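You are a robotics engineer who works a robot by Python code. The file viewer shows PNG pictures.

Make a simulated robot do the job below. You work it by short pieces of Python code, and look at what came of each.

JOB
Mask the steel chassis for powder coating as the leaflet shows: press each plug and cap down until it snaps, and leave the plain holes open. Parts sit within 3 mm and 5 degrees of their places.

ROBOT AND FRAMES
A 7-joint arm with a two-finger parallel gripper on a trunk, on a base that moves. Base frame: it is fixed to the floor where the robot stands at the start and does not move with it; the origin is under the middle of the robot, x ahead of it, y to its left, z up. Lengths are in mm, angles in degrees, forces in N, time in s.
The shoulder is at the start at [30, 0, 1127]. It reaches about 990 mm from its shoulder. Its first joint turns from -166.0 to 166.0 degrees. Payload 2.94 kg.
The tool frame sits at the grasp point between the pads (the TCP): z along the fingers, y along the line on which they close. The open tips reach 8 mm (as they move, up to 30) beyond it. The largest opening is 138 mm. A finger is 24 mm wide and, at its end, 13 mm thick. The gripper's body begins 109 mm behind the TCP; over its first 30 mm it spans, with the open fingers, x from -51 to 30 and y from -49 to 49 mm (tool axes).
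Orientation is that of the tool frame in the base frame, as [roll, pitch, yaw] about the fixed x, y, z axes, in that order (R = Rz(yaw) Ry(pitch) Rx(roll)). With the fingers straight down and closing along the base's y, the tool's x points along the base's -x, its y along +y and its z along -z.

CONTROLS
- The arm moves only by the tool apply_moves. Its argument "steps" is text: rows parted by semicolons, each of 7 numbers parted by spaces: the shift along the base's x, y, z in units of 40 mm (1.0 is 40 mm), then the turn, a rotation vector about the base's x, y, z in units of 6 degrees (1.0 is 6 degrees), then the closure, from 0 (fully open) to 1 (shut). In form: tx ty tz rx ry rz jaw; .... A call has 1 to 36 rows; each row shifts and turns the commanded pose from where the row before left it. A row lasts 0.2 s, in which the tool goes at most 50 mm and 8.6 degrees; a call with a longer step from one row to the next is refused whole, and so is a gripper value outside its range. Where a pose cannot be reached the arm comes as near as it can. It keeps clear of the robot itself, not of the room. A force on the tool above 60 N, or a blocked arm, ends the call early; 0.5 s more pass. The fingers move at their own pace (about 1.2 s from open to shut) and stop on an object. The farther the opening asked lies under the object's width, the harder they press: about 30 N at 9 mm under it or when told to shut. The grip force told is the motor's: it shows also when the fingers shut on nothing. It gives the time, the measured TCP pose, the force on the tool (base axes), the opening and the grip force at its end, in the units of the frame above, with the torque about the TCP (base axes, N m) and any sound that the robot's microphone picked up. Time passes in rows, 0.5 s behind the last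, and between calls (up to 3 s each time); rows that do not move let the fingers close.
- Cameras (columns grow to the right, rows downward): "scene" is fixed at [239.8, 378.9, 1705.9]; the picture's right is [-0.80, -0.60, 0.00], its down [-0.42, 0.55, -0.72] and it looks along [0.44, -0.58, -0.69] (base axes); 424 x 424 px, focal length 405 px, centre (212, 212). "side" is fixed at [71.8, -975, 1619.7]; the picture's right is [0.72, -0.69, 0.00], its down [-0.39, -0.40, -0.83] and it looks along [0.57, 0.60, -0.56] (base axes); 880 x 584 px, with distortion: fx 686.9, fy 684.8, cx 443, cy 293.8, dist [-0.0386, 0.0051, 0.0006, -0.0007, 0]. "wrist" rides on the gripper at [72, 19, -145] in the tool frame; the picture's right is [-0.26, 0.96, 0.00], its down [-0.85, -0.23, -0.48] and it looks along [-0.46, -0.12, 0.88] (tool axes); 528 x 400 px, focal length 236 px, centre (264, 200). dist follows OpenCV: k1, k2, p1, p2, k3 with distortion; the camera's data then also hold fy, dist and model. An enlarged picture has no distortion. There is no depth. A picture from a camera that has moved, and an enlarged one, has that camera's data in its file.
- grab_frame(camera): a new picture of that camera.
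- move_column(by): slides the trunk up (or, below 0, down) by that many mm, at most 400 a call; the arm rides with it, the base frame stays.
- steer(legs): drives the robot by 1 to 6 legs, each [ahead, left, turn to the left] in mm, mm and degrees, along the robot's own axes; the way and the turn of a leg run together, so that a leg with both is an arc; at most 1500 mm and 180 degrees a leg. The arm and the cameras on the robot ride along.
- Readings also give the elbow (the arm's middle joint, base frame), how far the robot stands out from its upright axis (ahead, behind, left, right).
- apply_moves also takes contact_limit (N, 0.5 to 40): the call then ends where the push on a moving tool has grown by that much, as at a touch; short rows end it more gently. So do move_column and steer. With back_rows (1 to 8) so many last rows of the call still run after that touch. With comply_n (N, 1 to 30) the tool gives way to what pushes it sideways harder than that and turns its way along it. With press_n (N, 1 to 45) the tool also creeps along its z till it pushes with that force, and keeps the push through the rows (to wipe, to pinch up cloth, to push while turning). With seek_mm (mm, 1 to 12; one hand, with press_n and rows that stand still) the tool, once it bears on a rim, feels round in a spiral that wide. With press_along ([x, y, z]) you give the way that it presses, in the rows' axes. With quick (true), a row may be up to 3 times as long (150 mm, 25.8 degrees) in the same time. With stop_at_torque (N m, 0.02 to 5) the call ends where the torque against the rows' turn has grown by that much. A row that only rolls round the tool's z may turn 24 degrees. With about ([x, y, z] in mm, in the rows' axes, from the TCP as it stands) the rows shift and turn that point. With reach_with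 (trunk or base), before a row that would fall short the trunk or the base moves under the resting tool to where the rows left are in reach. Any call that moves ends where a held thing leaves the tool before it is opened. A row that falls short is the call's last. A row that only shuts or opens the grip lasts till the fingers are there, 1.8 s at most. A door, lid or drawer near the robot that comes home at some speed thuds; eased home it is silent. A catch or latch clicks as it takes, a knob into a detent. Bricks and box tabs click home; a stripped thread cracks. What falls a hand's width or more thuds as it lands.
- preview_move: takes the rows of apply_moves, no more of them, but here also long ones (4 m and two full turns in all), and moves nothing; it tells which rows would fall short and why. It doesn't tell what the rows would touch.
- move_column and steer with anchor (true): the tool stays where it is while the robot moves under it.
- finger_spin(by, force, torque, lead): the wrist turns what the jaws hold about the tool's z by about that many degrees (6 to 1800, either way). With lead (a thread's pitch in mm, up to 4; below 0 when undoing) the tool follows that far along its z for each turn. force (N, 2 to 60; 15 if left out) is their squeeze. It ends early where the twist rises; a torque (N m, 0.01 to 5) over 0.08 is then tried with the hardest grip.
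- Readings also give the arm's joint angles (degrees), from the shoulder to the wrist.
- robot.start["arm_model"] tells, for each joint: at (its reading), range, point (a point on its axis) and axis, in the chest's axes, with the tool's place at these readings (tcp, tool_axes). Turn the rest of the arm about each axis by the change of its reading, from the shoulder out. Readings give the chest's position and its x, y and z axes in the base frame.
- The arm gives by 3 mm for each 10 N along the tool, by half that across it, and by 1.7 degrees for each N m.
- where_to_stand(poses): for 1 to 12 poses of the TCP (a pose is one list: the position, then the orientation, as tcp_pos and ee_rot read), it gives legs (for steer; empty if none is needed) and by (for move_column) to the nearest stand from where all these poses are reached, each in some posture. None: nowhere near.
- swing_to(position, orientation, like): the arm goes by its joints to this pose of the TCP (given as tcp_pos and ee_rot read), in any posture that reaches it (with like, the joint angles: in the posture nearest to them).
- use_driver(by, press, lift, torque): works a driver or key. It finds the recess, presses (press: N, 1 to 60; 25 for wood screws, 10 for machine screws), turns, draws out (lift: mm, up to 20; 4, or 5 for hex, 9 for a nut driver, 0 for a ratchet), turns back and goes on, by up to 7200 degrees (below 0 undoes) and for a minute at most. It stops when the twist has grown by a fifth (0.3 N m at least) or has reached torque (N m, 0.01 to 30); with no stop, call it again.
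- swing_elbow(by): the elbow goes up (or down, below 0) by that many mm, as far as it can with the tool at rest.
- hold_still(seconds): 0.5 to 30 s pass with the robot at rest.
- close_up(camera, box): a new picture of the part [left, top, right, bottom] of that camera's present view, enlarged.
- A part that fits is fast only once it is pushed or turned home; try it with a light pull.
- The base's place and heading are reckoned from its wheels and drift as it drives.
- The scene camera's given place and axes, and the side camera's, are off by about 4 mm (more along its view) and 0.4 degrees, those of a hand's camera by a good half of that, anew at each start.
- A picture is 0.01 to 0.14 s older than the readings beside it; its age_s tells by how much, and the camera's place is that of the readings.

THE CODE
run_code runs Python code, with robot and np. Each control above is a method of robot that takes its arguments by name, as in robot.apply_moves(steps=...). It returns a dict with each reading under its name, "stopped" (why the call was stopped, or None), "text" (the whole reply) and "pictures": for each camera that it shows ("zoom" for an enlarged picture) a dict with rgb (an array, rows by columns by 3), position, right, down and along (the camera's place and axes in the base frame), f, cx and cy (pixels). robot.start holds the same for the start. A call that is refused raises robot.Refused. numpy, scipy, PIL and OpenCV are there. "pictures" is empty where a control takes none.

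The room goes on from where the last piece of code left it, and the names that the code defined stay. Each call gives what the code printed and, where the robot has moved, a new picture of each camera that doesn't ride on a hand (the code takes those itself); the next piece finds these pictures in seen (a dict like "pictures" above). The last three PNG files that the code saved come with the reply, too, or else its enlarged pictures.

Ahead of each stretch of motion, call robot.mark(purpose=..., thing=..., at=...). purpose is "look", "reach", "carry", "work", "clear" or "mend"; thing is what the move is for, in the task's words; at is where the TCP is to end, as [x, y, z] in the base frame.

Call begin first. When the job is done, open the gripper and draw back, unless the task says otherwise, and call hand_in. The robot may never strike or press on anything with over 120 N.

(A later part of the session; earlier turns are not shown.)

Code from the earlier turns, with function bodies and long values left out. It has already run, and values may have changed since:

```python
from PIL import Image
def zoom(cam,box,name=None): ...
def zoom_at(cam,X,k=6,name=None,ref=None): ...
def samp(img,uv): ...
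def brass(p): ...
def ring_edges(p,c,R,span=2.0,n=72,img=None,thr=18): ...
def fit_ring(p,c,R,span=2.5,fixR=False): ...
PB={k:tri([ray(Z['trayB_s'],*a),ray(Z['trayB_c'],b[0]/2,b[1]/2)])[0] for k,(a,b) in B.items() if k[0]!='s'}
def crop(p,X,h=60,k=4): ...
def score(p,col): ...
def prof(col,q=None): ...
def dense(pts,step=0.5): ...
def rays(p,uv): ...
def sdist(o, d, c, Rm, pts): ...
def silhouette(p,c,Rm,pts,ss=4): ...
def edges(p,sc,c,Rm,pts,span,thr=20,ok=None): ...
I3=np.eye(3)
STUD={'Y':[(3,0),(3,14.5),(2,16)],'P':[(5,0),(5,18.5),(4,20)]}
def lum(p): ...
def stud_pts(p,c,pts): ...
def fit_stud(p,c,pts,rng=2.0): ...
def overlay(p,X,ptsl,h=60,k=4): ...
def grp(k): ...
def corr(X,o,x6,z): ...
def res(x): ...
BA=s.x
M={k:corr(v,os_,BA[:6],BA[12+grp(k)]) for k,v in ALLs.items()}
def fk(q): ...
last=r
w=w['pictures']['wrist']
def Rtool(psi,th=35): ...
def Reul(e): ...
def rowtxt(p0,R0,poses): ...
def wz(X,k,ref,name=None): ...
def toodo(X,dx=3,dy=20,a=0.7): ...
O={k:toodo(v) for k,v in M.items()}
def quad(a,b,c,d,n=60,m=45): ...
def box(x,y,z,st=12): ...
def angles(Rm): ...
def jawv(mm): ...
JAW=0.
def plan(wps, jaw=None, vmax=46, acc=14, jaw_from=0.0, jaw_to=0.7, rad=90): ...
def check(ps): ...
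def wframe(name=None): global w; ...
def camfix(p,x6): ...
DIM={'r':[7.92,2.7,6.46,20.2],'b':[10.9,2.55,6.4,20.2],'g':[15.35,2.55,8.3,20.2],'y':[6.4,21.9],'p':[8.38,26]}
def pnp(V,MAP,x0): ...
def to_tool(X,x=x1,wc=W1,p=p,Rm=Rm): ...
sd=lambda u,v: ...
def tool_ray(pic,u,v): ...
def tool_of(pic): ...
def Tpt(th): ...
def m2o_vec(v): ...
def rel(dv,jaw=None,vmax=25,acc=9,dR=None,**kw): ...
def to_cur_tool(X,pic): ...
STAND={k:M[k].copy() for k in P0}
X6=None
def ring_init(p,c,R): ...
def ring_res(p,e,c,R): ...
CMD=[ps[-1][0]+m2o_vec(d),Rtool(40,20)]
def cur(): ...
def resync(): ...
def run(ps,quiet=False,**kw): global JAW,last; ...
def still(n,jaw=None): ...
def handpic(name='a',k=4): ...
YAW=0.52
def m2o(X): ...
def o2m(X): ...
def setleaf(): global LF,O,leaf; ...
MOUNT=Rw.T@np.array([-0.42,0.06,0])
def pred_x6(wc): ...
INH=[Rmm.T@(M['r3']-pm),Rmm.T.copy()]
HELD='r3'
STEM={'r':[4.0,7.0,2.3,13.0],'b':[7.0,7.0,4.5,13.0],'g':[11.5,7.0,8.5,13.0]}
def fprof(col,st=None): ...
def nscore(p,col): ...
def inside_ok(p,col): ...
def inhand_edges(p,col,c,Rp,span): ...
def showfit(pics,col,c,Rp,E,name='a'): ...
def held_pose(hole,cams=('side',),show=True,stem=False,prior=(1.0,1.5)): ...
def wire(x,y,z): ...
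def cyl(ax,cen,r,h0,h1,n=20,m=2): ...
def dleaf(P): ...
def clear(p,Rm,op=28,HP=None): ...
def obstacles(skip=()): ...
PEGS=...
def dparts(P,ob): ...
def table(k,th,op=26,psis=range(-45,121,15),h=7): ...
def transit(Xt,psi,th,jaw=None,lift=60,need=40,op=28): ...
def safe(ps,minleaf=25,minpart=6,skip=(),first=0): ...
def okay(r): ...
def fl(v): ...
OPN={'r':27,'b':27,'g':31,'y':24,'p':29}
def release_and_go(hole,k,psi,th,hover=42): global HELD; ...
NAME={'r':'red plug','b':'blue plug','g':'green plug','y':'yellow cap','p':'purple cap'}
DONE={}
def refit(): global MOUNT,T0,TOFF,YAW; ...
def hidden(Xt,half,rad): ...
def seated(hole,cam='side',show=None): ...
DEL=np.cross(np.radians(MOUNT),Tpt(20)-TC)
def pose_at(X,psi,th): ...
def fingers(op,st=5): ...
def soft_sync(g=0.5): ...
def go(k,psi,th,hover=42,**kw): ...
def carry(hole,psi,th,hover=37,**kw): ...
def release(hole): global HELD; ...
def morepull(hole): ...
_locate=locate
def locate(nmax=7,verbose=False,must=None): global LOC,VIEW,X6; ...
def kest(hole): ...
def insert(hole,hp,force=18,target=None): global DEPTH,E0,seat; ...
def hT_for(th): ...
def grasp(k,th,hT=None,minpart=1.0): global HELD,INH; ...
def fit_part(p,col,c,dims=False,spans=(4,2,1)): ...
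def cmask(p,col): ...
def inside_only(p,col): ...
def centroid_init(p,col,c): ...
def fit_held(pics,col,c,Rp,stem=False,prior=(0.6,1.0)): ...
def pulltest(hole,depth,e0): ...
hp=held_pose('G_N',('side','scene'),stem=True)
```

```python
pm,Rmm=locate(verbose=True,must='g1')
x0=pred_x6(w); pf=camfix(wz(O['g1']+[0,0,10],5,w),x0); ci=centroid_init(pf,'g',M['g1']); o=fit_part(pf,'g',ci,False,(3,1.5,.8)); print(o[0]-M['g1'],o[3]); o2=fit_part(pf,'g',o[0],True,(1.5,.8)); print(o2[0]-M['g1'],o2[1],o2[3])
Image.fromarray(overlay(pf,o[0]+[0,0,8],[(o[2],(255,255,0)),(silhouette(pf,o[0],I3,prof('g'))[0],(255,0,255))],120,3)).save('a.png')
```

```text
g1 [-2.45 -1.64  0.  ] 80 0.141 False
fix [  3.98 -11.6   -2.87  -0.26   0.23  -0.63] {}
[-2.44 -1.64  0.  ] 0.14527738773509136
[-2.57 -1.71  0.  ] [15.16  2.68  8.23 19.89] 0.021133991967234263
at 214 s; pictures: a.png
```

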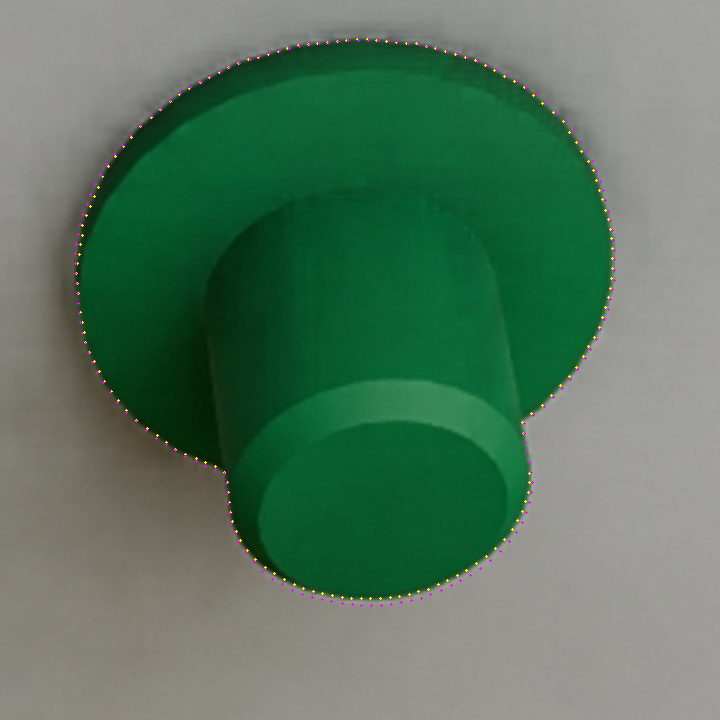

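```python
_locate.__code__=_locate.__code__.replace(co_consts=tuple(0.22 if c==0.13 and isinstance(c,float) else c for c in _locate.__code__.co_consts))
def pred_x6(wc):
    p=np.array(wc['position']); t,Rm=tool_of(wc); x=np.r_[o2m(p)-p,Rm@MOUNT+[0,0,-YAW]]
    if np.linalg.norm(last['ft_force'])<2 and np.linalg.norm(CMD[0]-t)<4: x[:3]+=0.6*(CMD[0]-t)
    return x
grasp('g1',31,hT=7.3); carry('G_F',0,31)
hp=held_pose('G_F',('side','scene'))
```

```text
fix [  5.13 -10.51  -2.03  -0.18   0.09  -0.59] {'g1': [0.0, -0.01]}
   grasp shift [ -0.22  -1.62 -35.88]
   plan: 5 rows, leaflet 63, parts 548, wrist 668..670; every row is in reach
t 215.7 tcp [760.5, 138.6, 906.1] err [ 2.07 -0.11  1.07] [0.07 0.25 0.  ] F [-0.1, -0.5, 0.0] open 16.8 29.5 stop None {'mean force': [-0.03, -0.28, 0.07]}
   plan: 25 rows, leaflet 41, parts 31, wrist 381..669; every row is in reach
t 221.2 tcp [957.2, -580.3, 955.9] err [ 1.05 -1.7   0.53] [-0.09  0.1   0.35] F [-0.5, -0.2, 0.0] open 16.8 29.8 stop None {}
   joints [13.6, 45.9, 2.2, 77.6, 10.1, 26.6, -20.1] elbow [513.1, -522.0, 1353.4]
fix [  3.04 -12.84  -2.66  -0.17   0.34  -0.69] {'G_F': [-0.11, -0.03], 'r5': [0.23, 0.09], 'g2': [0.1, 0.01], 'b2': [-0.06, -0.06], 'r3': [0.02, 0.06], 'b4': [0.07, -0.02], 'r1': [0.27, 0.15]}
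held: predicted [ 1.21 -0.71 31.71] fit [ 0.82 -0.7  30.52] lean [0.29 0.15] res 0.027 [79, 75, 6] in tool [10.64  0.47 32.58] [-0.   -0.01  0.19 -0.17  0.    0.  ]
at 221 s; pictures: scene, side, a.png
```

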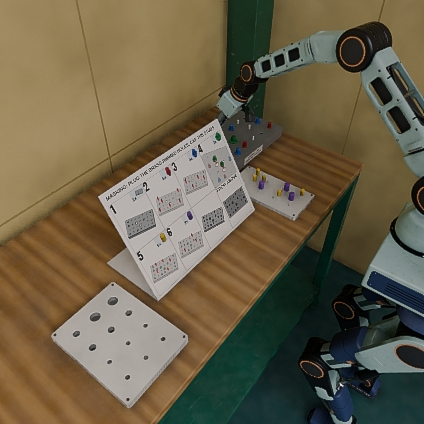

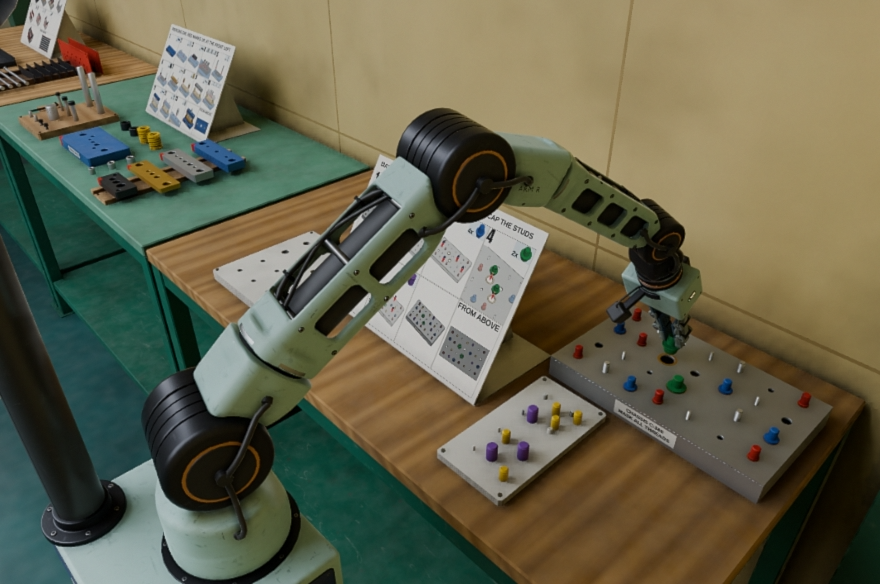

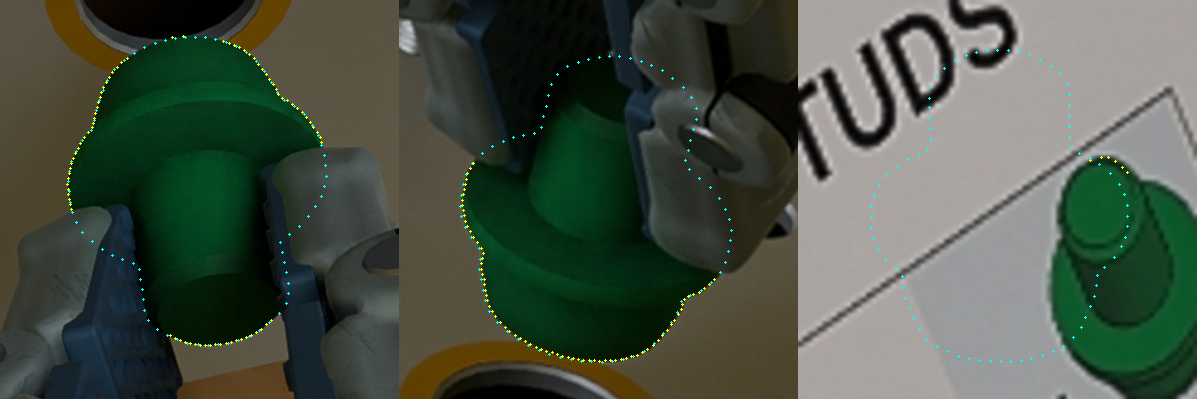

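```python
insert('G_F',hp,22)
release('G_F')
for k,th in [('y1',5),('y2',10),('y5',28),('y3',28),('y4',28),('p1',5),('p2',14),('p3',30)]: table(k,th,OPN[k[0]],range(-75,91,15))
for k,th in [('Y_NM',5),('Y_NL',10),('Y_FL',28),('Y_FM',28),('Y_R',26),('P_NL',5),('P_R',14),('P_F',30)]: table(k,th,OPN[k[0].lower()],range(-45,61,15))
for k in PB:
    pf=camfix(zoom_at('side',M[k]+[0,0,10]),BA[:6]); o=fit_part(pf,k[0],M[k],True,(1.5,1)); print(k,o[0]-M[k],o[1],len(o[2]))
print(PEGS)
zoom('side',[420,290,840,520],'a')
```

```text
t 223.9 tcp [956.6, -578.8, 925.1] err [ 2.2  -0.58 16.06] [-0.42 -1.3   0.14] F [-0.5, 0.4, 22.4] open 16.8 30.1 stop None {'mean force': [-1.72, 0.24, 22.49], 'heard': 'snap'}
fix [  1.88 -12.84  -2.34  -0.08   0.11  -0.62] {'r5': [0.2, 0.04], 'g2': [0.06, -0.03], 'b2': [-0.22, -0.18], 'r3': [0.01, 0.05], 'b4': [0.13, -0.05], 'r1': [0.28, 0.17], 'r4': [-0.12, 0.04]}
   pressed: base at [ 0.31 -0.16 -0.19]
t 225.2 tcp [957.1, -578.9, 925.3] err [ 1.31 -0.68 -2.2 ] [-0.26 -0.2   0.05] F [1.8, -0.4, -1.3] open 16.8 30.0 stop None {'mean force': [2.62, -1.76, -0.67]}
t 225.9 tcp [955.5, -579.5, 926.1] err [-0.29 -1.28 -2.51] [-0.26 -0.1   0.05] F [3.6, -1.6, -5.1] open 16.8 30.2 stop None {'mean force': [2.87, -1.88, -3.88]}
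fix [  3.18 -12.75  -3.02  -0.09   0.18  -0.6 ] {'r5': [0.12, 0.03], 'g2': [0.07, -0.03], 'b2': [-0.19, -0.16], 'r3': [0.03, -0.01], 'b4': [0.04, 0.05], 'r1': [0.21, 0.16], 'r4': [-0.12, 0.04]}
   pulled to 2.1: base at [ 0.15 -0.12 -0.2 ] k 1.25 (est 1.41)
t 227.0 tcp [955.4, -579.1, 926.5] err [-0.39 -0.88 -2.11] [-0.26  0.1  -0.05] F [-0.5, 0.0, 0.1] open 31.7 0.0 stop None {'mean force': [0.3, 0.1, -0.76]}
y1 5 -75:139/357/-1 -60:137/353/2 -45:137/349/-0 -30:139/346/0 -15:137/345/2 0:136/345/-1 15:138/347/0 30:141/350/3 45:147/355/7 60:151/360/8 75:146/366/4 90:140/371/1
y2 10 -75:73/400/6 -60:70/389/3 -45:70/379/-0 -30:73/372/1 -15:72/367/0 0:73/367/1 15:72/370/1 30:74/376/1 45:78/385/4 60:84/396/6 75:85/408/4 90:80/420/5
y5 28 -75:-12/487/1 -60:21/454/-0 -45:49/426/-3 -30:66/405/-2 -15:87/395/-0 0:98/396/1 15:106/410/3 30:111/433/2 45:113/463/0 60:116/497/4 75:120/532/6 90:125/566/2
y3 28 -75:18/456/-3 -60:34/422/-3 -45:53/393/-2 -30:67/371/-3 -15:78/359/-3 0:87/360/2 15:91/372/4 30:95/395/2 45:96/425/-0 60:99/459/-3 75:104/494/-2 90:109/528/-4
y4 28 -75:-3/482/-3 -60:9/448/-1 -45:26/418/-2 -30:44/395/-4 -15:54/382/-1 0:64/380/2 15:73/391/3 30:76/412/1 45:78/441/-2 60:81/475/-2 75:86/510/2 90:91/544/-3
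p1 5 -75:97/369/5 -60:95/364/1 -45:96/359/1 -30:97/356/1 -15:94/354/1 0:94/354/0 15:96/355/1 30:101/358/-0 45:107/362/-1 60:109/367/4 75:104/373/2 90:98/378/5
p2 14 -75:96/390/-1 -60:102/374/-1 -45:102/361/1 -30:104/351/2 -15:106/347/4 0:106/348/4 15:107/354/1 30:109/365/2 45:113/380/6 60:119/396/3 75:123/414/1 90:117/431/-1
p3 30 -75:10/449/5 -60:23/412/8 -45:30/378/4 -30:42/352/-0 -15:47/336/0 0:52/333/1 15:54/344/1 30:58/366/2 45:60/397/0 60:63/433/2 75:68/470/6 90:74/507/3
Y_NM 5 -45:156/645/23 -30:174/643/19 -15:198/642/19 0:216/643/21 15:213/645/19 30:212/649/17 45:215/654/19 60:217/659/24
Y_NL 10 -45:10/646/21 -30:15/638/27 -15:42/634/32 0:68/634/32 15:80/636/30 30:85/642/26 45:84/651/20 60:87/662/17
Y_FL 28 -45:17/691/11 -30:31/669/11 -15:35/656/17 0:74/654/18 15:104/663/16 30:128/682/15 45:141/708/13 60:148/740/12
Y_FM 28 -45:81/691/20 -30:103/673/16 -15:132/665/16 0:160/669/19 15:185/682/19 30:201/705/13 45:211/735/11 60:217/768/16
Y_R 26 -45:175/671/15 -30:200/660/11 -15:226/658/13 0:251/667/14 15:270/684/16 30:279/709/15 45:281/739/15 60:284/771/16
P_NL 5 -45:5/615/11 -30:24/612/10 -15:50/610/12 0:64/610/12 15:66/611/11 30:61/613/13 45:63/617/18 60:68/622/16
P_R 14 -45:189/670/17 -30:212/665/15 -15:237/664/17 0:250/668/17 15:261/678/16 30:268/690/17 45:269/706/21 60:265/723/21
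P_F 30 -45:109/697/17 -30:138/680/14 -15:167/675/15 0:196/681/19 15:219/698/19 30:233/724/16 45:244/757/16 60:248/793/16
y1 [-0.03  0.06  0.  ] [ 6.46 21.69] 160
y2 [-0.1  -0.12  0.  ] [ 6.41 21.95] 160
y3 [-0.02 -0.05  0.  ] [ 6.45 21.92] 145
y4 [0.07 0.02 0.  ] [ 6.46 21.76] 135
y5 [-0.08  0.03  0.  ] [ 6.45 21.84] 160
p1 [-0.01  0.04  0.  ] [ 8.43 25.86] 160
p2 [0.   0.08 0.  ] [ 8.45 25.83] 160
p3 [-0.06 -0.04  0.  ] [ 8.43 25.94] 156
[(array([ 767.  , -491.7 ,  862.41]), 4), (array([ 766.84, -546.67,  862.41]), 4), (array([ 712.4 , -546.18,  862.41]), 4), (array([ 711.78, -492.12,  862.41]), 2.3), (array([ 656.89, -492.02,  862.41]), 2.3), (array([ 602.25, -491.2 ,  862.41]), 2.3), (array([ 602.18, -545.62,  862.41]), 2.3), (array([ 657.13, -546.78,  862.41]), 2.3)]
at 227 s; pictures: scene, side, a.png
```

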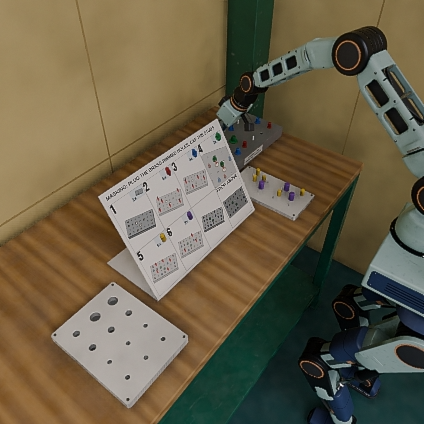

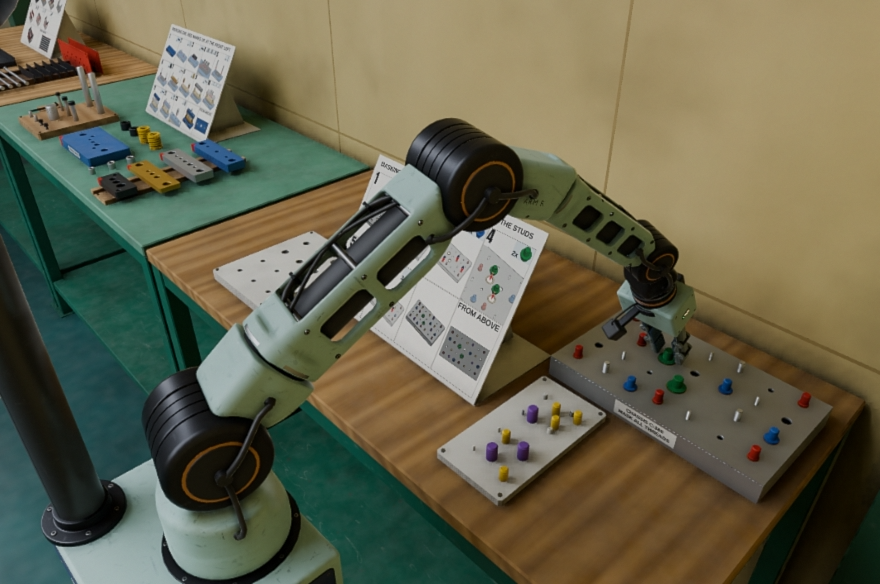

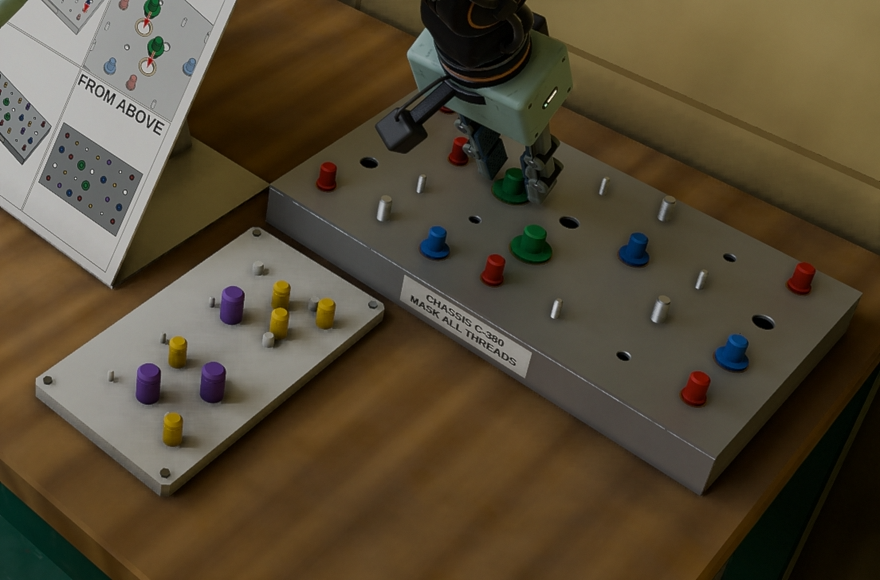

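```python
OPN.update(y=21.5,p=26)
def captable(k,th,h,gone=(),psis=range(-40,91,10)):
    ob=obstacles([k,*gone]); n=len(PEGS); out=[]; Fg=np.vstack([fingers(OPN[k[0]],2.5),fingers(2*DIM[k[0]][0],2.5)])
    for psi in psis:
        p,Rm=pose_at(O[k]+[0,0,h],psi,th); c,d=clear(p,Rm,24); P=p+Fg@Rm.T
        out.append('%d:%.0f|%.1f/%.1f'%(psi,d,dparts(P,ob[:-n]),dparts(P,ob[-n:])))
    print(k,th,h,gone,' '.join(out))
for h in (9,11.5):
    captable('y1',8,h); captable('y2',10,h)
    captable('y5',28,h); captable('y5',28,h,('y3','y4'));captable('y4',28,h); captable('y4',28,h,('y5',)); captable('y4',28,h,('y5','y3')); captable('y3',28,h);captable('y3',28,h,('y5',)); captable('y3',28,h,('y5','y4'))
Y=('y1','y2','y3','y4','y5')
captable('p1',8,12.5,Y); captable('p2',14,13,Y); captable('p1',8,12.5,Y+('p2',)); captable('p3',30,13,Y)
pf=camfix(zoom_at('side',M['y3']),BA[:6]); ims=[]
for v,r_ in [PEGS[0],PEGS[2],PEGS[3],PEGS[4]]:
    ims.append(overlay(pf,v+[0,0,4],[(silhouette(pf,v,I3,[(r_,0),(r_,9)])[0][::3],(255,0,0))],30,6))
Image.fromarray(np.hstack(ims)).save('a.png')
```

```text
y1 8 9 () -40:334|8.4/-0.1 -30:332|9.8/0.1 -20:330|10.0/0.3 -10:330|8.9/0.7 0:331|6.6/1.0 10:333|5.7/1.4 20:336|7.1/1.8 30:340|10.5/1.8 40:345|14.3/2.1 50:351|16.9/3.5 60:357|15.5/3.6 70:364|15.2/2.1 80:370|16.8/1.8 90:376|15.1/1.8
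y2 10 9 () -40:376|1.6/-1.2 -30:372|3.3/-0.6 -20:369|5.2/-0.1 -10:367|6.1/0.3 0:367|5.7/1.2 10:368|4.2/1.8 20:371|3.3/2.2 30:376|4.8/2.7 40:382|7.9/3.4 50:388|10.5/4.6 60:396|7.1/5.8 70:404|5.3/7.8 80:412|5.4/5.7 90:420|7.1/4.6
y5 28 9 () -40:418|7.8/-2.4 -30:405|4.3/-1.8 -20:397|2.2/-0.6 -10:394|2.7/0.6 0:396|4.8/1.9 10:404|5.9/3.2 20:417|4.9/4.3 30:433|3.7/5.1 40:453|2.7/6.0 50:474|1.5/6.5 60:497|3.8/7.5 70:521|7.4/7.4 80:544|6.0/6.4 90:566|3.7/6.0
y5 28 9 ('y3', 'y4') -40:418|37.7/-2.4 -30:405|35.2/-1.8 -20:397|30.7/-0.6 -10:394|26.0/0.6 0:396|23.1/1.9 10:404|22.8/3.2 20:417|24.9/4.3 30:433|28.9/5.1 40:453|32.2/6.0 50:474|34.7/6.5 60:497|34.5/7.5 70:521|33.2/7.4 80:544|33.3/6.4 90:566|34.8/6.0
y4 28 9 () -40:409|-1.0/10.3 -30:395|-2.7/9.5 -20:385|-2.4/8.8 -10:380|-0.1/7.7 0:380|3.0/6.3 10:386|5.3/4.7 20:397|3.0/3.0 30:413|2.9/0.9 40:431|2.8/-0.6 50:452|2.2/-1.9 60:475|4.2/-2.5 70:498|3.6/0.5 80:521|0.7/3.2 90:544|-2.0/6.1
y4 28 9 ('y5',) -40:409|-1.0/10.3 -30:395|-2.7/9.5 -20:385|-2.4/8.8 -10:380|-0.1/7.7 0:380|3.0/6.3 10:386|5.3/4.7 20:397|3.0/3.0 30:413|2.9/0.9 40:431|3.8/-0.6 50:452|6.8/-1.9 60:475|5.8/-2.5 70:498|3.6/0.5 80:521|0.7/3.2 90:544|-2.0/6.1
y4 28 9 ('y5', 'y3') -40:409|11.6/10.3 -30:395|13.8/9.5 -20:385|13.6/8.8 -10:380|11.3/7.7 0:380|9.0/6.3 10:386|5.8/4.7 20:397|3.0/3.0 30:413|2.9/0.9 40:431|3.8/-0.6 50:452|6.8/-1.9 60:475|8.2/-2.5 70:498|8.1/0.5 80:521|6.8/3.2 90:544|4.5/6.1
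y3 28 9 () -40:384|-1.0/-0.9 -30:371|-2.7/-0.2 -20:362|-4.6/1.0 -10:358|-1.2/2.1 0:360|2.3/3.7 10:367|4.8/2.8 20:379|4.6/1.5 30:395|3.1/0.3 40:415|2.8/-0.8 50:436|0.7/-1.2 60:459|1.6/-3.1 70:483|3.0/-2.8 80:506|-0.3/-1.9 90:528|-4.2/-0.8
y3 28 9 ('y5',) -40:384|-1.0/-0.9 -30:371|-2.7/-0.2 -20:362|-4.6/1.0 -10:358|-1.2/2.1 0:360|2.3/3.7 10:367|4.8/2.8 20:379|5.2/1.5 30:395|4.6/0.3 40:415|2.8/-0.8 50:436|0.7/-1.2 60:459|1.6/-3.1 70:483|3.0/-2.8 80:506|-0.3/-1.9 90:528|-4.2/-0.8
y3 28 9 ('y5', 'y4') -40:384|5.1/-0.9 -30:371|2.7/-0.2 -20:362|0.4/1.0 -10:358|0.7/2.1 0:360|3.2/3.7 10:367|4.8/2.8 20:379|5.2/1.5 30:395|4.6/0.3 40:415|2.8/-0.8 50:436|0.7/-1.2 60:459|1.6/-3.1 70:483|5.1/-2.8 80:506|8.7/-1.9 90:528|11.4/-0.8
y1 8 11.5 () -40:335|8.4/2.0 -30:332|9.8/2.4 -20:330|10.0/2.8 -10:330|8.9/3.1 0:331|6.6/3.5 10:333|5.7/3.9 20:336|7.1/4.2 30:341|10.5/4.3 40:346|14.3/4.6 50:351|16.9/5.4 60:357|15.5/5.4 70:364|15.2/4.6 80:370|16.8/4.3 90:377|15.1/4.2
y2 10 11.5 () -40:377|1.6/1.0 -30:372|3.3/1.5 -20:369|5.2/2.4 -10:367|6.1/2.8 0:367|5.7/3.4 10:369|4.3/4.2 20:372|3.5/4.7 30:376|5.2/5.2 40:382|8.4/5.6 50:389|10.9/6.4 60:396|7.5/7.3 70:404|5.6/9.0 80:412|5.5/7.2 90:420|7.1/6.4
y5 28 11.5 () -40:418|9.0/-0.7 -30:405|5.5/0.6 -20:397|3.2/1.5 -10:394|2.9/2.8 0:396|4.8/4.1 10:404|5.9/5.3 20:417|6.0/6.4 30:433|4.4/7.4 40:453|2.7/8.1 50:474|1.5/8.8 60:497|3.8/9.5 70:521|7.4/9.5 80:544|6.0/8.7 90:566|3.7/8.1
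y5 28 11.5 ('y3', 'y4') -40:418|38.8/-0.7 -30:405|36.6/0.6 -20:397|31.9/1.5 -10:394|27.2/2.8 0:396|24.4/4.1 10:404|23.9/5.3 20:417|25.7/6.4 30:433|29.6/7.4 40:453|33.3/8.1 50:474|36.1/8.8 60:497|34.5/9.5 70:521|33.2/9.5 80:544|33.3/8.7 90:566|34.8/8.1
y4 28 11.5 () -40:409|-1.0/11.7 -30:395|-2.5/11.8 -20:385|-1.7/10.9 -10:380|1.1/9.9 0:381|4.1/8.5 10:386|5.9/6.8 20:397|5.0/5.0 30:413|3.7/3.2 40:431|2.9/1.3 50:452|3.1/-0.7 60:475|5.3/-0.7 70:498|4.7/1.7 80:521|2.0/4.4 90:544|-0.8/7.3
y4 28 11.5 ('y5',) -40:409|-1.0/11.7 -30:395|-2.5/11.8 -20:385|-1.7/10.9 -10:380|1.1/9.9 0:381|4.1/8.5 10:386|6.5/6.8 20:397|5.0/5.0 30:413|3.7/3.2 40:431|4.8/1.3 50:452|7.1/-0.7 60:475|7.0/-0.7 70:498|4.7/1.7 80:521|2.0/4.4 90:544|-0.8/7.3
y4 28 11.5 ('y5', 'y3') -40:409|13.2/11.7 -30:395|14.9/11.8 -20:385|14.7/10.9 -10:380|12.8/9.9 0:381|10.3/8.5 10:386|7.3/6.8 20:397|5.0/5.0 30:413|3.7/3.2 40:431|4.8/1.3 50:452|7.1/-0.7 60:475|8.2/-0.7 70:498|8.1/1.7 80:521|6.8/4.4 90:544|4.5/7.3
y3 28 11.5 () -40:384|-1.0/-0.4 -30:371|-2.6/1.0 -20:362|-2.7/1.9 -10:358|-1.2/3.0 0:360|2.3/4.5 10:367|4.8/3.7 20:379|4.6/2.3 30:396|3.1/1.5 40:415|2.8/0.4 50:437|0.7/-0.7 60:459|1.6/-0.7 70:483|3.0/-0.7 80:506|-0.3/-0.7 90:528|-2.1/0.6
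y3 28 11.5 ('y5',) -40:384|-1.0/-0.4 -30:371|-2.6/1.0 -20:362|-2.7/1.9 -10:358|-1.2/3.0 0:360|2.3/4.5 10:367|4.8/3.7 20:379|5.2/2.3 30:396|4.6/1.5 40:415|2.8/0.4 50:437|0.7/-0.7 60:459|1.6/-0.7 70:483|3.0/-0.7 80:506|-0.3/-0.7 90:528|-2.1/0.6
y3 28 11.5 ('y5', 'y4') -40:384|6.8/-0.4 -30:371|4.1/1.0 -20:362|1.2/1.9 -10:358|1.0/3.0 0:360|3.2/4.5 10:367|4.8/3.7 20:379|5.2/2.3 30:396|4.6/1.5 40:415|2.8/0.4 50:437|0.7/-0.7 60:459|1.6/-0.7 70:483|5.1/-0.7 80:506|8.7/-0.7 90:528|11.4/0.6
p1 8 12.5 ('y1', 'y2', 'y3', 'y4', 'y5') -40:346|22.9/4.6 -30:343|21.2/4.1 -20:341|18.9/3.4 -10:340|15.3/2.7 0:340|11.0/2.2 10:341|8.0/2.3 20:344|7.2/4.3 30:347|9.0/4.6 40:352|10.8/5.0 50:357|11.2/5.7 60:363|10.3/7.0 70:369|9.0/9.5 80:376|9.8/11.6 90:382|12.5/13.2
p2 14 13 ('y1', 'y2', 'y3', 'y4', 'y5') -40:358|25.3/5.3 -30:352|23.7/5.7 -20:349|21.5/6.0 -10:347|18.0/6.6 0:349|13.8/7.2 10:352|10.5/8.4 20:358|8.8/9.1 30:366|9.1/7.7 40:375|10.8/6.8 50:385|11.2/6.2 60:397|10.3/5.9 70:408|8.1/5.4 80:420|7.0/5.0 90:431|8.5/4.5
p1 8 12.5 ('y1', 'y2', 'y3', 'y4', 'y5', 'p2') -40:346|66.6/4.6 -30:343|69.1/4.1 -20:341|72.4/3.4 -10:340|76.6/2.7 0:340|79.9/2.2 10:341|80.2/2.3 20:344|77.2/4.3 30:347|73.0/4.6 40:352|69.5/5.0 50:357|67.0/5.7 60:363|63.8/7.0 70:369|61.9/9.5 80:376|61.7/11.6 90:382|63.1/13.2
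p3 30 13 ('y1', 'y2', 'y3', 'y4', 'y5') -40:369|34.1/4.6 -30:352|31.8/2.5 -20:340|31.9/0.7 -10:333|34.6/0.7 0:333|39.0/2.1 10:339|43.9/3.5 20:350|47.3/4.9 30:366|49.3/6.4 40:386|47.5/7.7 50:409|44.2/8.9 60:433|39.4/9.9 70:458|34.9/10.7 80:483|32.0/11.7 90:507|31.7/12.9
at 227 s; pictures: a.png
```

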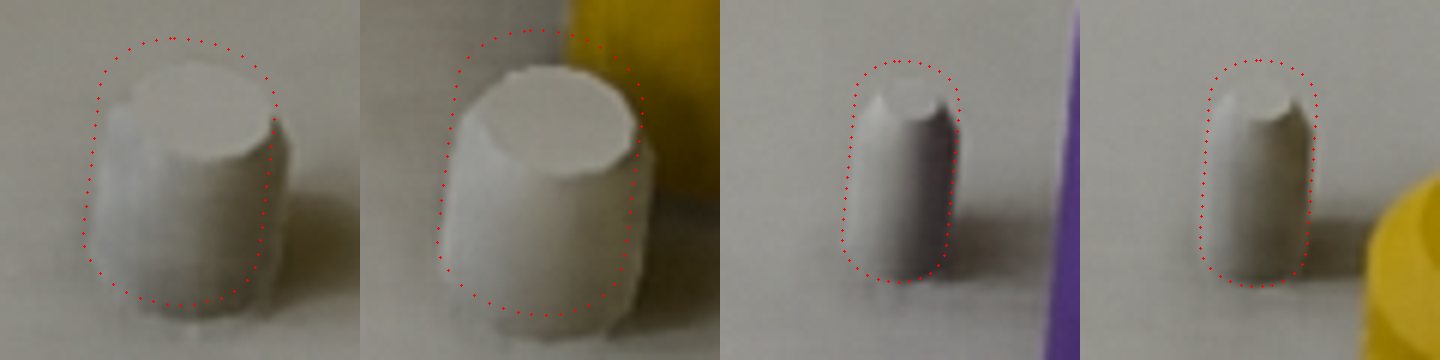

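```python
for hole,hh in {'R_NM':.48,'R_NR':.37,'R_NL':.2,'R_ML':.55,'R_FL':.55,'R_FR':.43,'B_N':.27,'B_L':.21,'B_R':.5,'B_M':.5,'G_N':.5}.items(): STAND[DONE[hole]][2]=M[hole][2]+hh
DIM['y']=[6.44,21.85]; DIM['p']=[8.43,25.9]
def hop(Xt,psi,th,jaw=None,ztop=968):
    p,Rm=cur(); ps0,th0=angles(Rm); Xs=p+Rm@Tpt(th0); end=pose_at(Xt,psi,th)
    return plan([(p+[0,0,ztop-Xs[2]],Rm),(end[0]+[0,0,ztop-Xt[2]],end[1]),end],jaw,rad=170,jaw_from=0.2)
def go(k,psi,th,hT,hover=48):
    ps=safe(hop(O[k]+[0,0,hover],psi,th,jawv(OPN[k[0]]),962),minpart=2.0)
    robot.mark(purpose='reach',thing=NAME[k[0]],at=fl(pose_at(O[k]+[0,0,hT],psi,th)[0]))
    r=run(ps); okay(r); soft_sync(); print('   joints',r['joint angles'],'elbow',r['elbow'])
go('y1',30,10,11)
pm,Rmm=locate(must='y1',verbose=True); print(LOC['y1']+[0,0,11]-(pm+Rmm@Tpt(10))); z=handpic(k=2); Image.fromarray(seated('G_F')).save('b.png')
```

```text
plan: 13 rows, leaflet 109, parts 5, wrist 341..594; every row is in reach
t 229.9 tcp [590.6, -547.5, 940.0] err [ 0.99 -0.81  0.56] [-0.05  0.09 -0.  ] F [-0.1, 0.5, -0.7] open 21.2 0.0 stop None {}
   joints [32.5, 11.3, 13.2, 133.9, 10.1, 28.9, -57.7] elbow [330.6, -504.0, 1475.4]
   y1 [ 0.59 -1.6   0.  ] 80 0.054 True
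   p2 [ 0.35 -1.69  0.  ] 48 0.068 True
   p3 [ 0.2  -1.82  0.  ] 80 0.059 True
   y4 [ 0.05 -1.8   0.  ] 76 0.074 True
fix [  2.1  -10.29  -2.46  -0.34   0.13  -0.52] {'y1': [0.01, -0.0], 'p2': [-0.01, -0.01], 'p3': [0.05, 0.02], 'y4': [0.02, 0.0]}
[  1.06  -1.31 -38.14]
   seated G_F sideways -0.08 height 0.23 lean 0.0 160 0.040
at 230 s; pictures: scene, side, a.png, b.png
```

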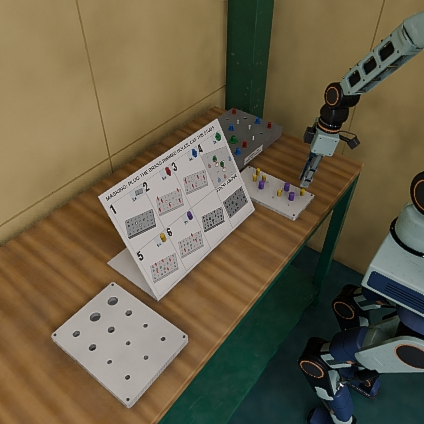

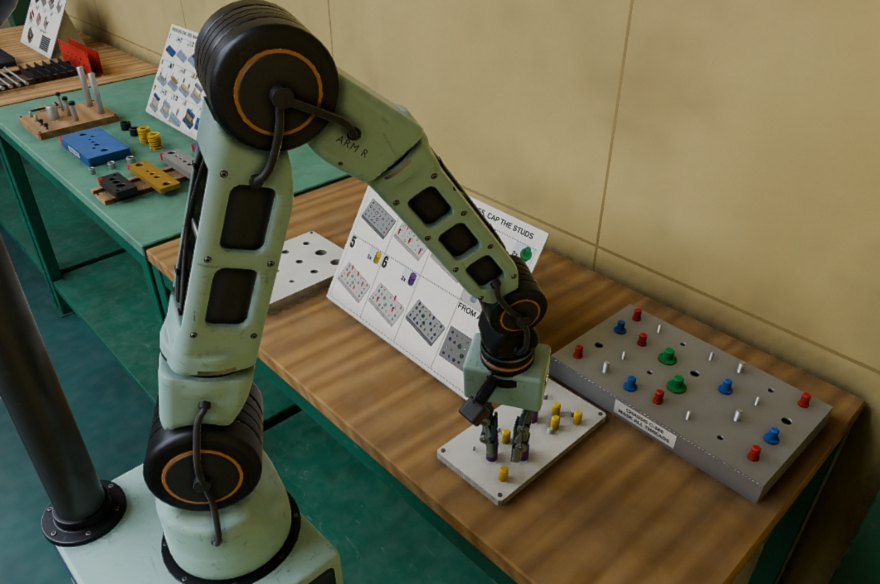

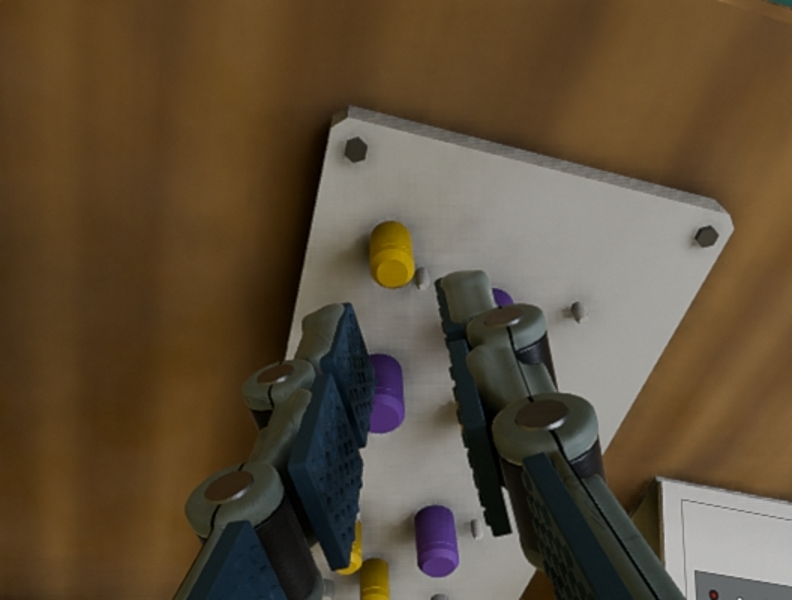

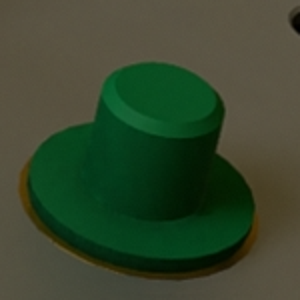

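```python
STAND['g1'][2]=M['G_F'][2]+.25
_obstacles=obstacles; OFF=np.zeros(3)
def obstacles(skip=()):
    ob=_obstacles(skip); ob[:,:3]+=OFF; return ob
def set_off(pm,Rmm):
    global OFF
    p,Rm=cur(); th=angles(Rm)[1]; OFF=p+Rm@(Tpt(th)+DEL)-m2o(pm+Rmm@Tpt(th))
def grasp(k,th,hT):
    global HELD,INH
    pm,Rmm=locate(must=k); set_off(pm,Rmm)
    c=LOC[k]; d=c+[0,0,hT]-(pm+Rmm@Tpt(th)); print('   grasp shift',d); assert np.linalg.norm(d[:2])<5 and np.linalg.norm(c-M[k])<1
    p,Rm=cur(); dv=m2o_vec(d); fz=[.1,.32,.58,.8,.95,1]; fx=[.6,1,1,1,1,1]
    ps=safe([(p+dv*[a,a,b],Rm,JAW) for a,b in zip(fx,fz)],minpart=2.8,skip=[k])
    r=run(ps+[(ps[-1][0],Rm,JAW),(ps[-1][0],Rm,1.0)]); okay(r)
    Rt=Rtool(0,th); INH=[Tpt(th)+Rt.T@[0,0,-hT],Rt.T.copy()]; HELD=k; STAND.pop(k)
    assert abs(r['opening']-2*DIM[k[0]][0])<1.5 and r['gripper_force']>20,'bad grip'
def carry(hole,psi,th,hT):
    sh=STUD[hole[0]][-1][1]; ps=safe(hop(O[hole]+[0,0,sh+14+hT],psi,th,None,968),minpart=2.0)
    robot.mark(purpose='carry',thing=NAME[HELD[0]],at=fl(pose_at(O[hole]+[0,0,hT],psi,th)[0]))
    r=run(ps); okay(r); assert r['opening']>10; soft_sync(); print('   joints',r['joint angles'],'elbow',r['elbow'])
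def stud_check(hole):
    pts=STUD[hole[0]]; h=pts[-1][1]; pf=camfix(wz(M[hole]+[0,0,h],5,camfix(w,X6)),X6); c,s=fit_stud(pf,M[hole],pts,1.2); print('   stud seen at',c-M[hole],round(s,2))
    Image.fromarray(overlay(pf,M[hole]+[0,0,h+6],[(stud_pts(pf,c,pts)[0][::3],(255,0,0))],140,2)).save('b.png'); return c
grasp('y1',10,10.5); carry('Y_NM',0,10,10.5)
hp=held_pose('Y_NM',('side','scene')); sc_=stud_check('Y_NM')
```

```text
fix [  2.1  -10.28  -2.47  -0.34   0.13  -0.52] {'y1': [0.01, -0.0], 'p2': [-0.01, -0.01], 'p3': [0.05, 0.02], 'y4': [0.02, -0.0]}
   grasp shift [  1.05  -1.31 -38.63]
   plan: 6 rows, leaflet 143, parts 4, wrist 335..341; every row is in reach
t 232.0 tcp [592.0, -548.6, 901.4] err [ 1.23 -0.42  0.28] [-0.14  0.04 -0.02] F [-0.6, 0.4, -0.3] open 12.6 30.1 stop None {'mean force': [-0.18, 0.26, 0.36]}
   plan: 12 rows, leaflet 145, parts 6, wrist 336..625; every row is in reach
t 234.9 tcp [860.5, -675.9, 960.6] err [0.28 0.52 1.26] [ 0.   0.1 -0.1] F [-0.7, 0.1, -0.1] open 12.6 29.4 stop None {}
   joints [22.3, 46.9, 1.8, 68.9, 2.7, 55.0, -21.9] elbow [505.3, -562.8, 1348.8]
fix [  1.84 -12.41  -2.42  -0.31   0.28  -0.48] {'r3': [0.1, -0.01], 'g2': [0.11, -0.0], 'b3': [-0.06, -0.01], 'r2': [-0.14, 0.01], 'b1': [0.07, 0.06], 'g1': [-0.01, 0.01], 'r5': [-0.07, -0.05]}
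held: predicted [-0.94  0.25 30.89] fit [-0.64  0.25 31.03] lean [-0.18 -0.19] res 0.042 [75, 89, 56] in tool [ 5.06  0.45 35.75] [-0.   -0.    0.03 -0.15 -0.01 -0.01]
   stud seen at [-0.14  0.08  0.  ] 3.95
at 235 s; pictures: scene, side, a.png, b.png
```

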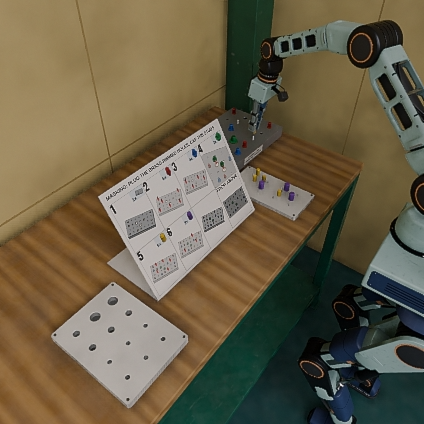

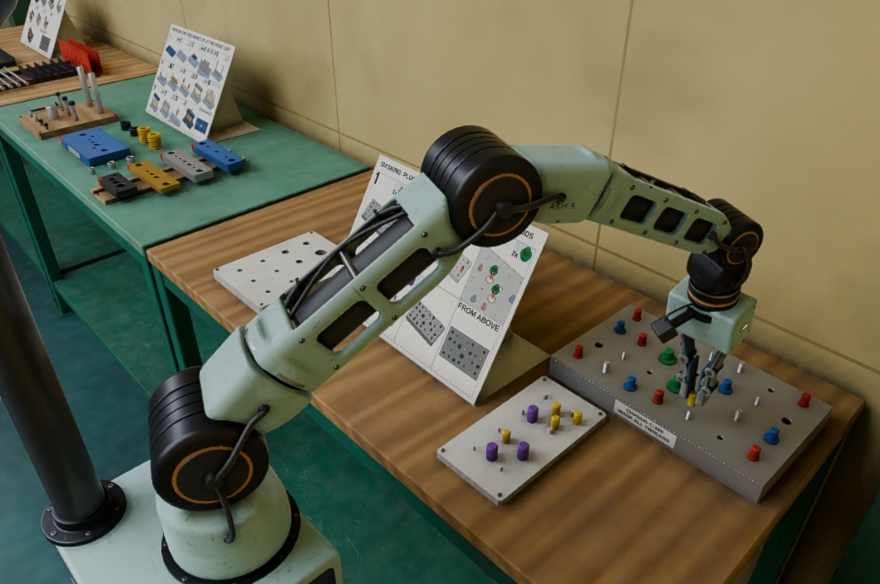

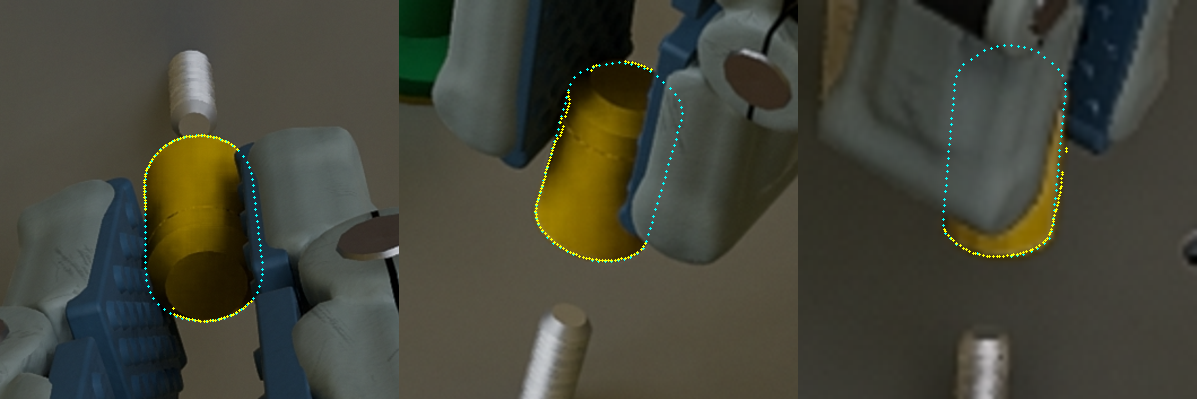

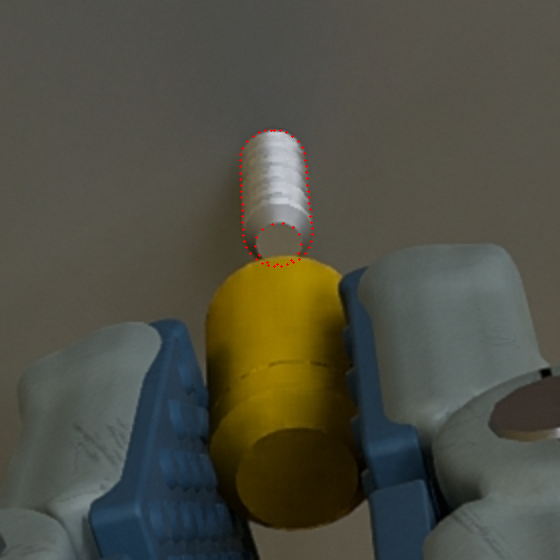

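```python
insert.__code__=insert.__code__.replace(co_consts=tuple(8 if c==16 and isinstance(c,int) else c for c in insert.__code__.co_consts))
BACK=0.07
insert('Y_NM',hp,18,target=(sc_+M['Y_NM'])/2)
z=handpic(); zoom_at('side',M['Y_NM'],6,'b')
```

```text
t 237.4 tcp [859.7, -677.5, 929.1] err [-0.25 -1.17 11.89] [-0.1  -0.7  -0.12] F [-1.7, 1.5, 20.4] open 12.6 29.7 stop None {'mean force': [-0.8, 1.06, 20.59], 'heard': 'snap'}
fix [  1.38 -11.81  -3.09  -0.25   0.3   -0.62] {'r3': [0.08, -0.02], 'g2': [0.09, 0.0], 'b3': [-0.03, 0.02], 'r2': [-0.11, -0.01], 'b1': [0.06, 0.07], 'g1': [-0.01, 0.01], 'r5': [-0.11, -0.07]}
   pressed: base at [0.06 0.01 0.59]
t 238.7 tcp [860.0, -677.6, 929.1] err [-0.75 -1.27 -1.96] [ 0.   0.1 -0. ] F [-0.3, -0.1, -3.3] open 12.6 30.0 stop None {'mean force': [0.16, -0.23, -2.35]}
fix [  1.66 -13.02  -4.    -0.36   0.33  -0.55] {'r3': [0.09, -0.02], 'g2': [0.1, 0.0], 'b3': [-0.01, 0.04], 'r2': [-0.1, -0.05], 'b1': [0.04, 0.07], 'g1': [-0.03, 0.01], 'r5': [-0.1, -0.06]}
   pulled to 2.3: base at [-0.14  0.03  0.59] k 1.66 (est 1.68)
at 239 s; pictures: scene, side, a.png, b.png
```

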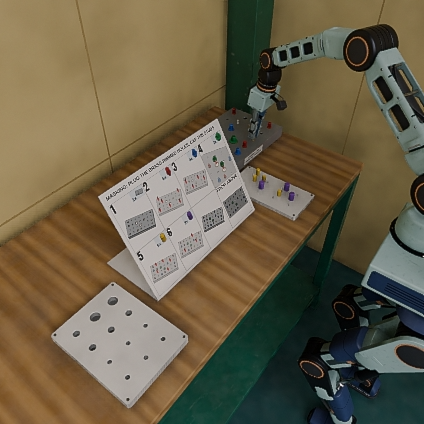

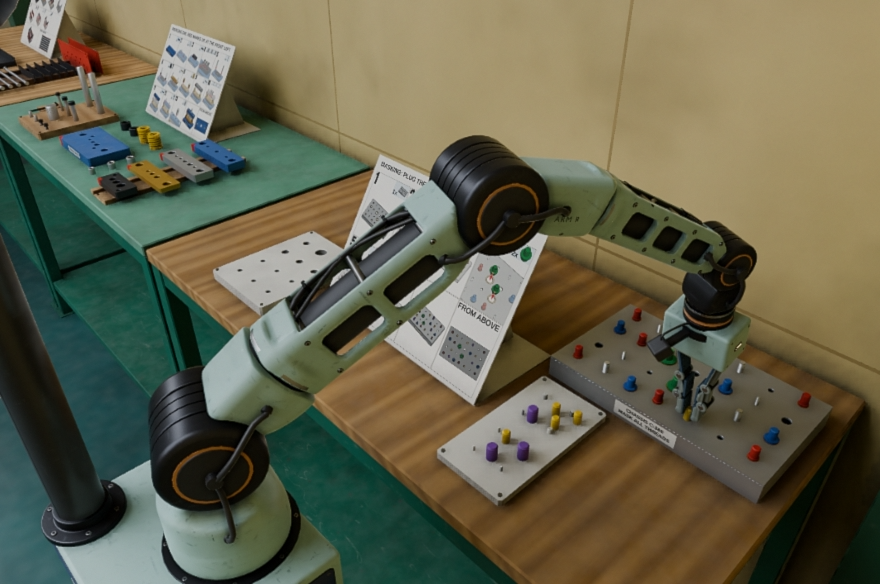

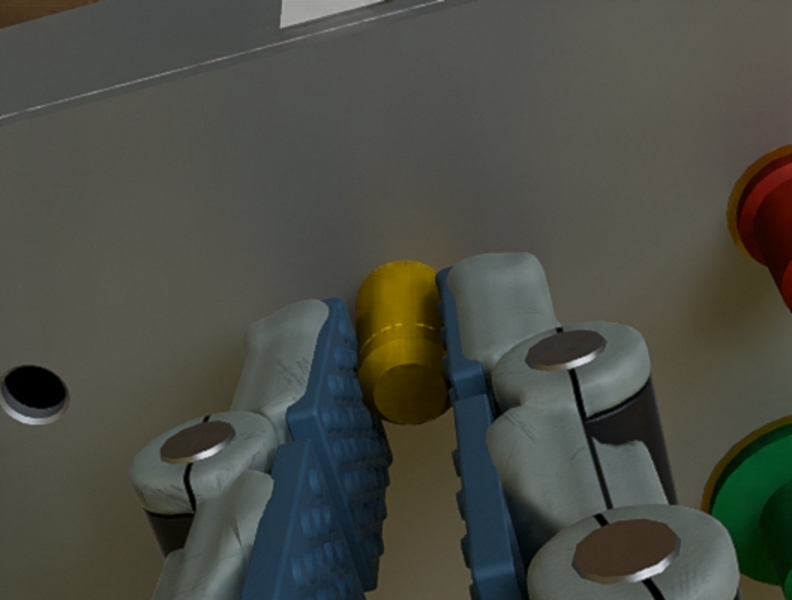

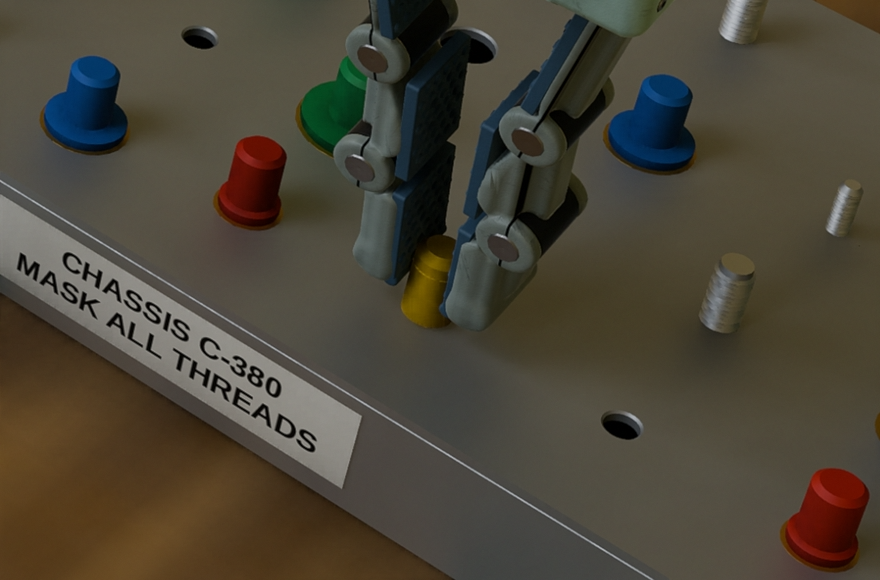

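```python
insert.__code__=insert.__code__.replace(co_consts=tuple(1.4 if c==0.9 and isinstance(c,float) else c for c in insert.__code__.co_consts))
def nextcap(prev,k,psi,th,hT,hole,psi2,cams=('side','scene')):
    global hp,sc_
    release(prev); set_off(*locate()); go(k,psi,th,hT)
    try: Image.fromarray(seated(prev)).save('c.png')
    except Exception as ex: print('   not seen',prev)
    grasp(k,th,hT); carry(hole,psi2,th,hT)
    hp=held_pose(hole,cams); sc_=stud_check(hole)
nextcap('Y_NM','y2',45,12,10.5,'Y_NL',15,('side',))
```

```text
t 239.3 tcp [860.9, -677.2, 932.1] err [ 0.15 -0.87  1.04] [ 0. -0. -0.] F [-0.2, 0.2, -0.8] open 21.2 0.1 stop None {'mean force': [-0.32, -0.03, -0.92]}
fix [  1.09 -12.02  -3.04  -0.31   0.28  -0.55] {'y1': [0.05, 0.02], 'r3': [0.11, -0.05], 'b3': [-0.02, 0.0], 'b4': [0.0, 0.03], 'r2': [-0.1, -0.06], 'b1': [0.04, 0.06], 'g1': [-0.04, 0.0]}
   plan: 12 rows, leaflet 91, parts 5, wrist 385..624; every row is in reach
t 242.1 tcp [644.5, -500.0, 938.2] err [-0.6   1.21 -1.27] [ 0.07 -0.07  0.3 ] F [-0.5, 0.2, -0.4] open 21.2 0.1 stop None {}
   joints [30.6, 17.8, 19.6, 125.9, 8.2, 30.9, -63.8] elbow [363.7, -521.0, 1458.3]
   seated Y_NM sideways 0.05 height 0.77 lean -0.2 160 0.023
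fix [  0.94 -11.1   -2.02  -0.43   0.09  -0.51] {'y2': [0.03, -0.04], 'p2': [-0.05, -0.01], 'p1': [-0.01, 0.02], 'y3': [0.03, -0.02], 'y5': [0.03, 0.08], 'b3': [0.03, -0.07], 'r3': [-0.04, 0.04]}
   grasp shift [  2.82  -2.68 -37.13]
   plan: 6 rows, leaflet 80, parts 6, wrist 382..386; every row is in reach
t 244.3 tcp [647.8, -503.4, 901.4] err [ 0.26 -0.37 -0.35] [-0.  -0.   0.2] F [-0.2, 0.0, 0.6] open 12.8 30.5 stop None {'mean force': [0.46, -0.07, 0.1]}
   plan: 11 rows, leaflet 60, parts 8, wrist 382..633; every row is in reach
t 247.0 tcp [910.4, -526.7, 959.0] err [ 0.57 -0.09 -0.38] [-0.03  0.1   0.2 ] F [0.9, -0.4, -0.1] open 12.8 29.8 stop None {}
   joints [11.7, 48.7, 6.4, 66.3, -0.3, 54.2, -22.3] elbow [523.4, -512.6, 1340.6]
fix [  1.56 -11.03  -3.37  -0.31   0.28  -0.6 ] {'r5': [-0.0, 0.05], 'b3': [-0.08, -0.08], 'r6': [0.07, -0.04], 'g2': [0.08, 0.04], 'r3': [0.05, 0.03], 'y1': [-0.15, -0.05], 'b4': [0.05, 0.1]}
held: predicted [-0.77  0.69 30.11] fit [-0.65  0.16 30.22] lean [-0.16  1.29] res 0.040 [70, 87] in tool [ 5.95 -0.1  35.66] [-0.   -0.01  0.11 -0.19]
   stud seen at [-0.21  0.1   0.  ] 3.79
at 247 s; pictures: scene, side, c.png, a.png, b.png
```

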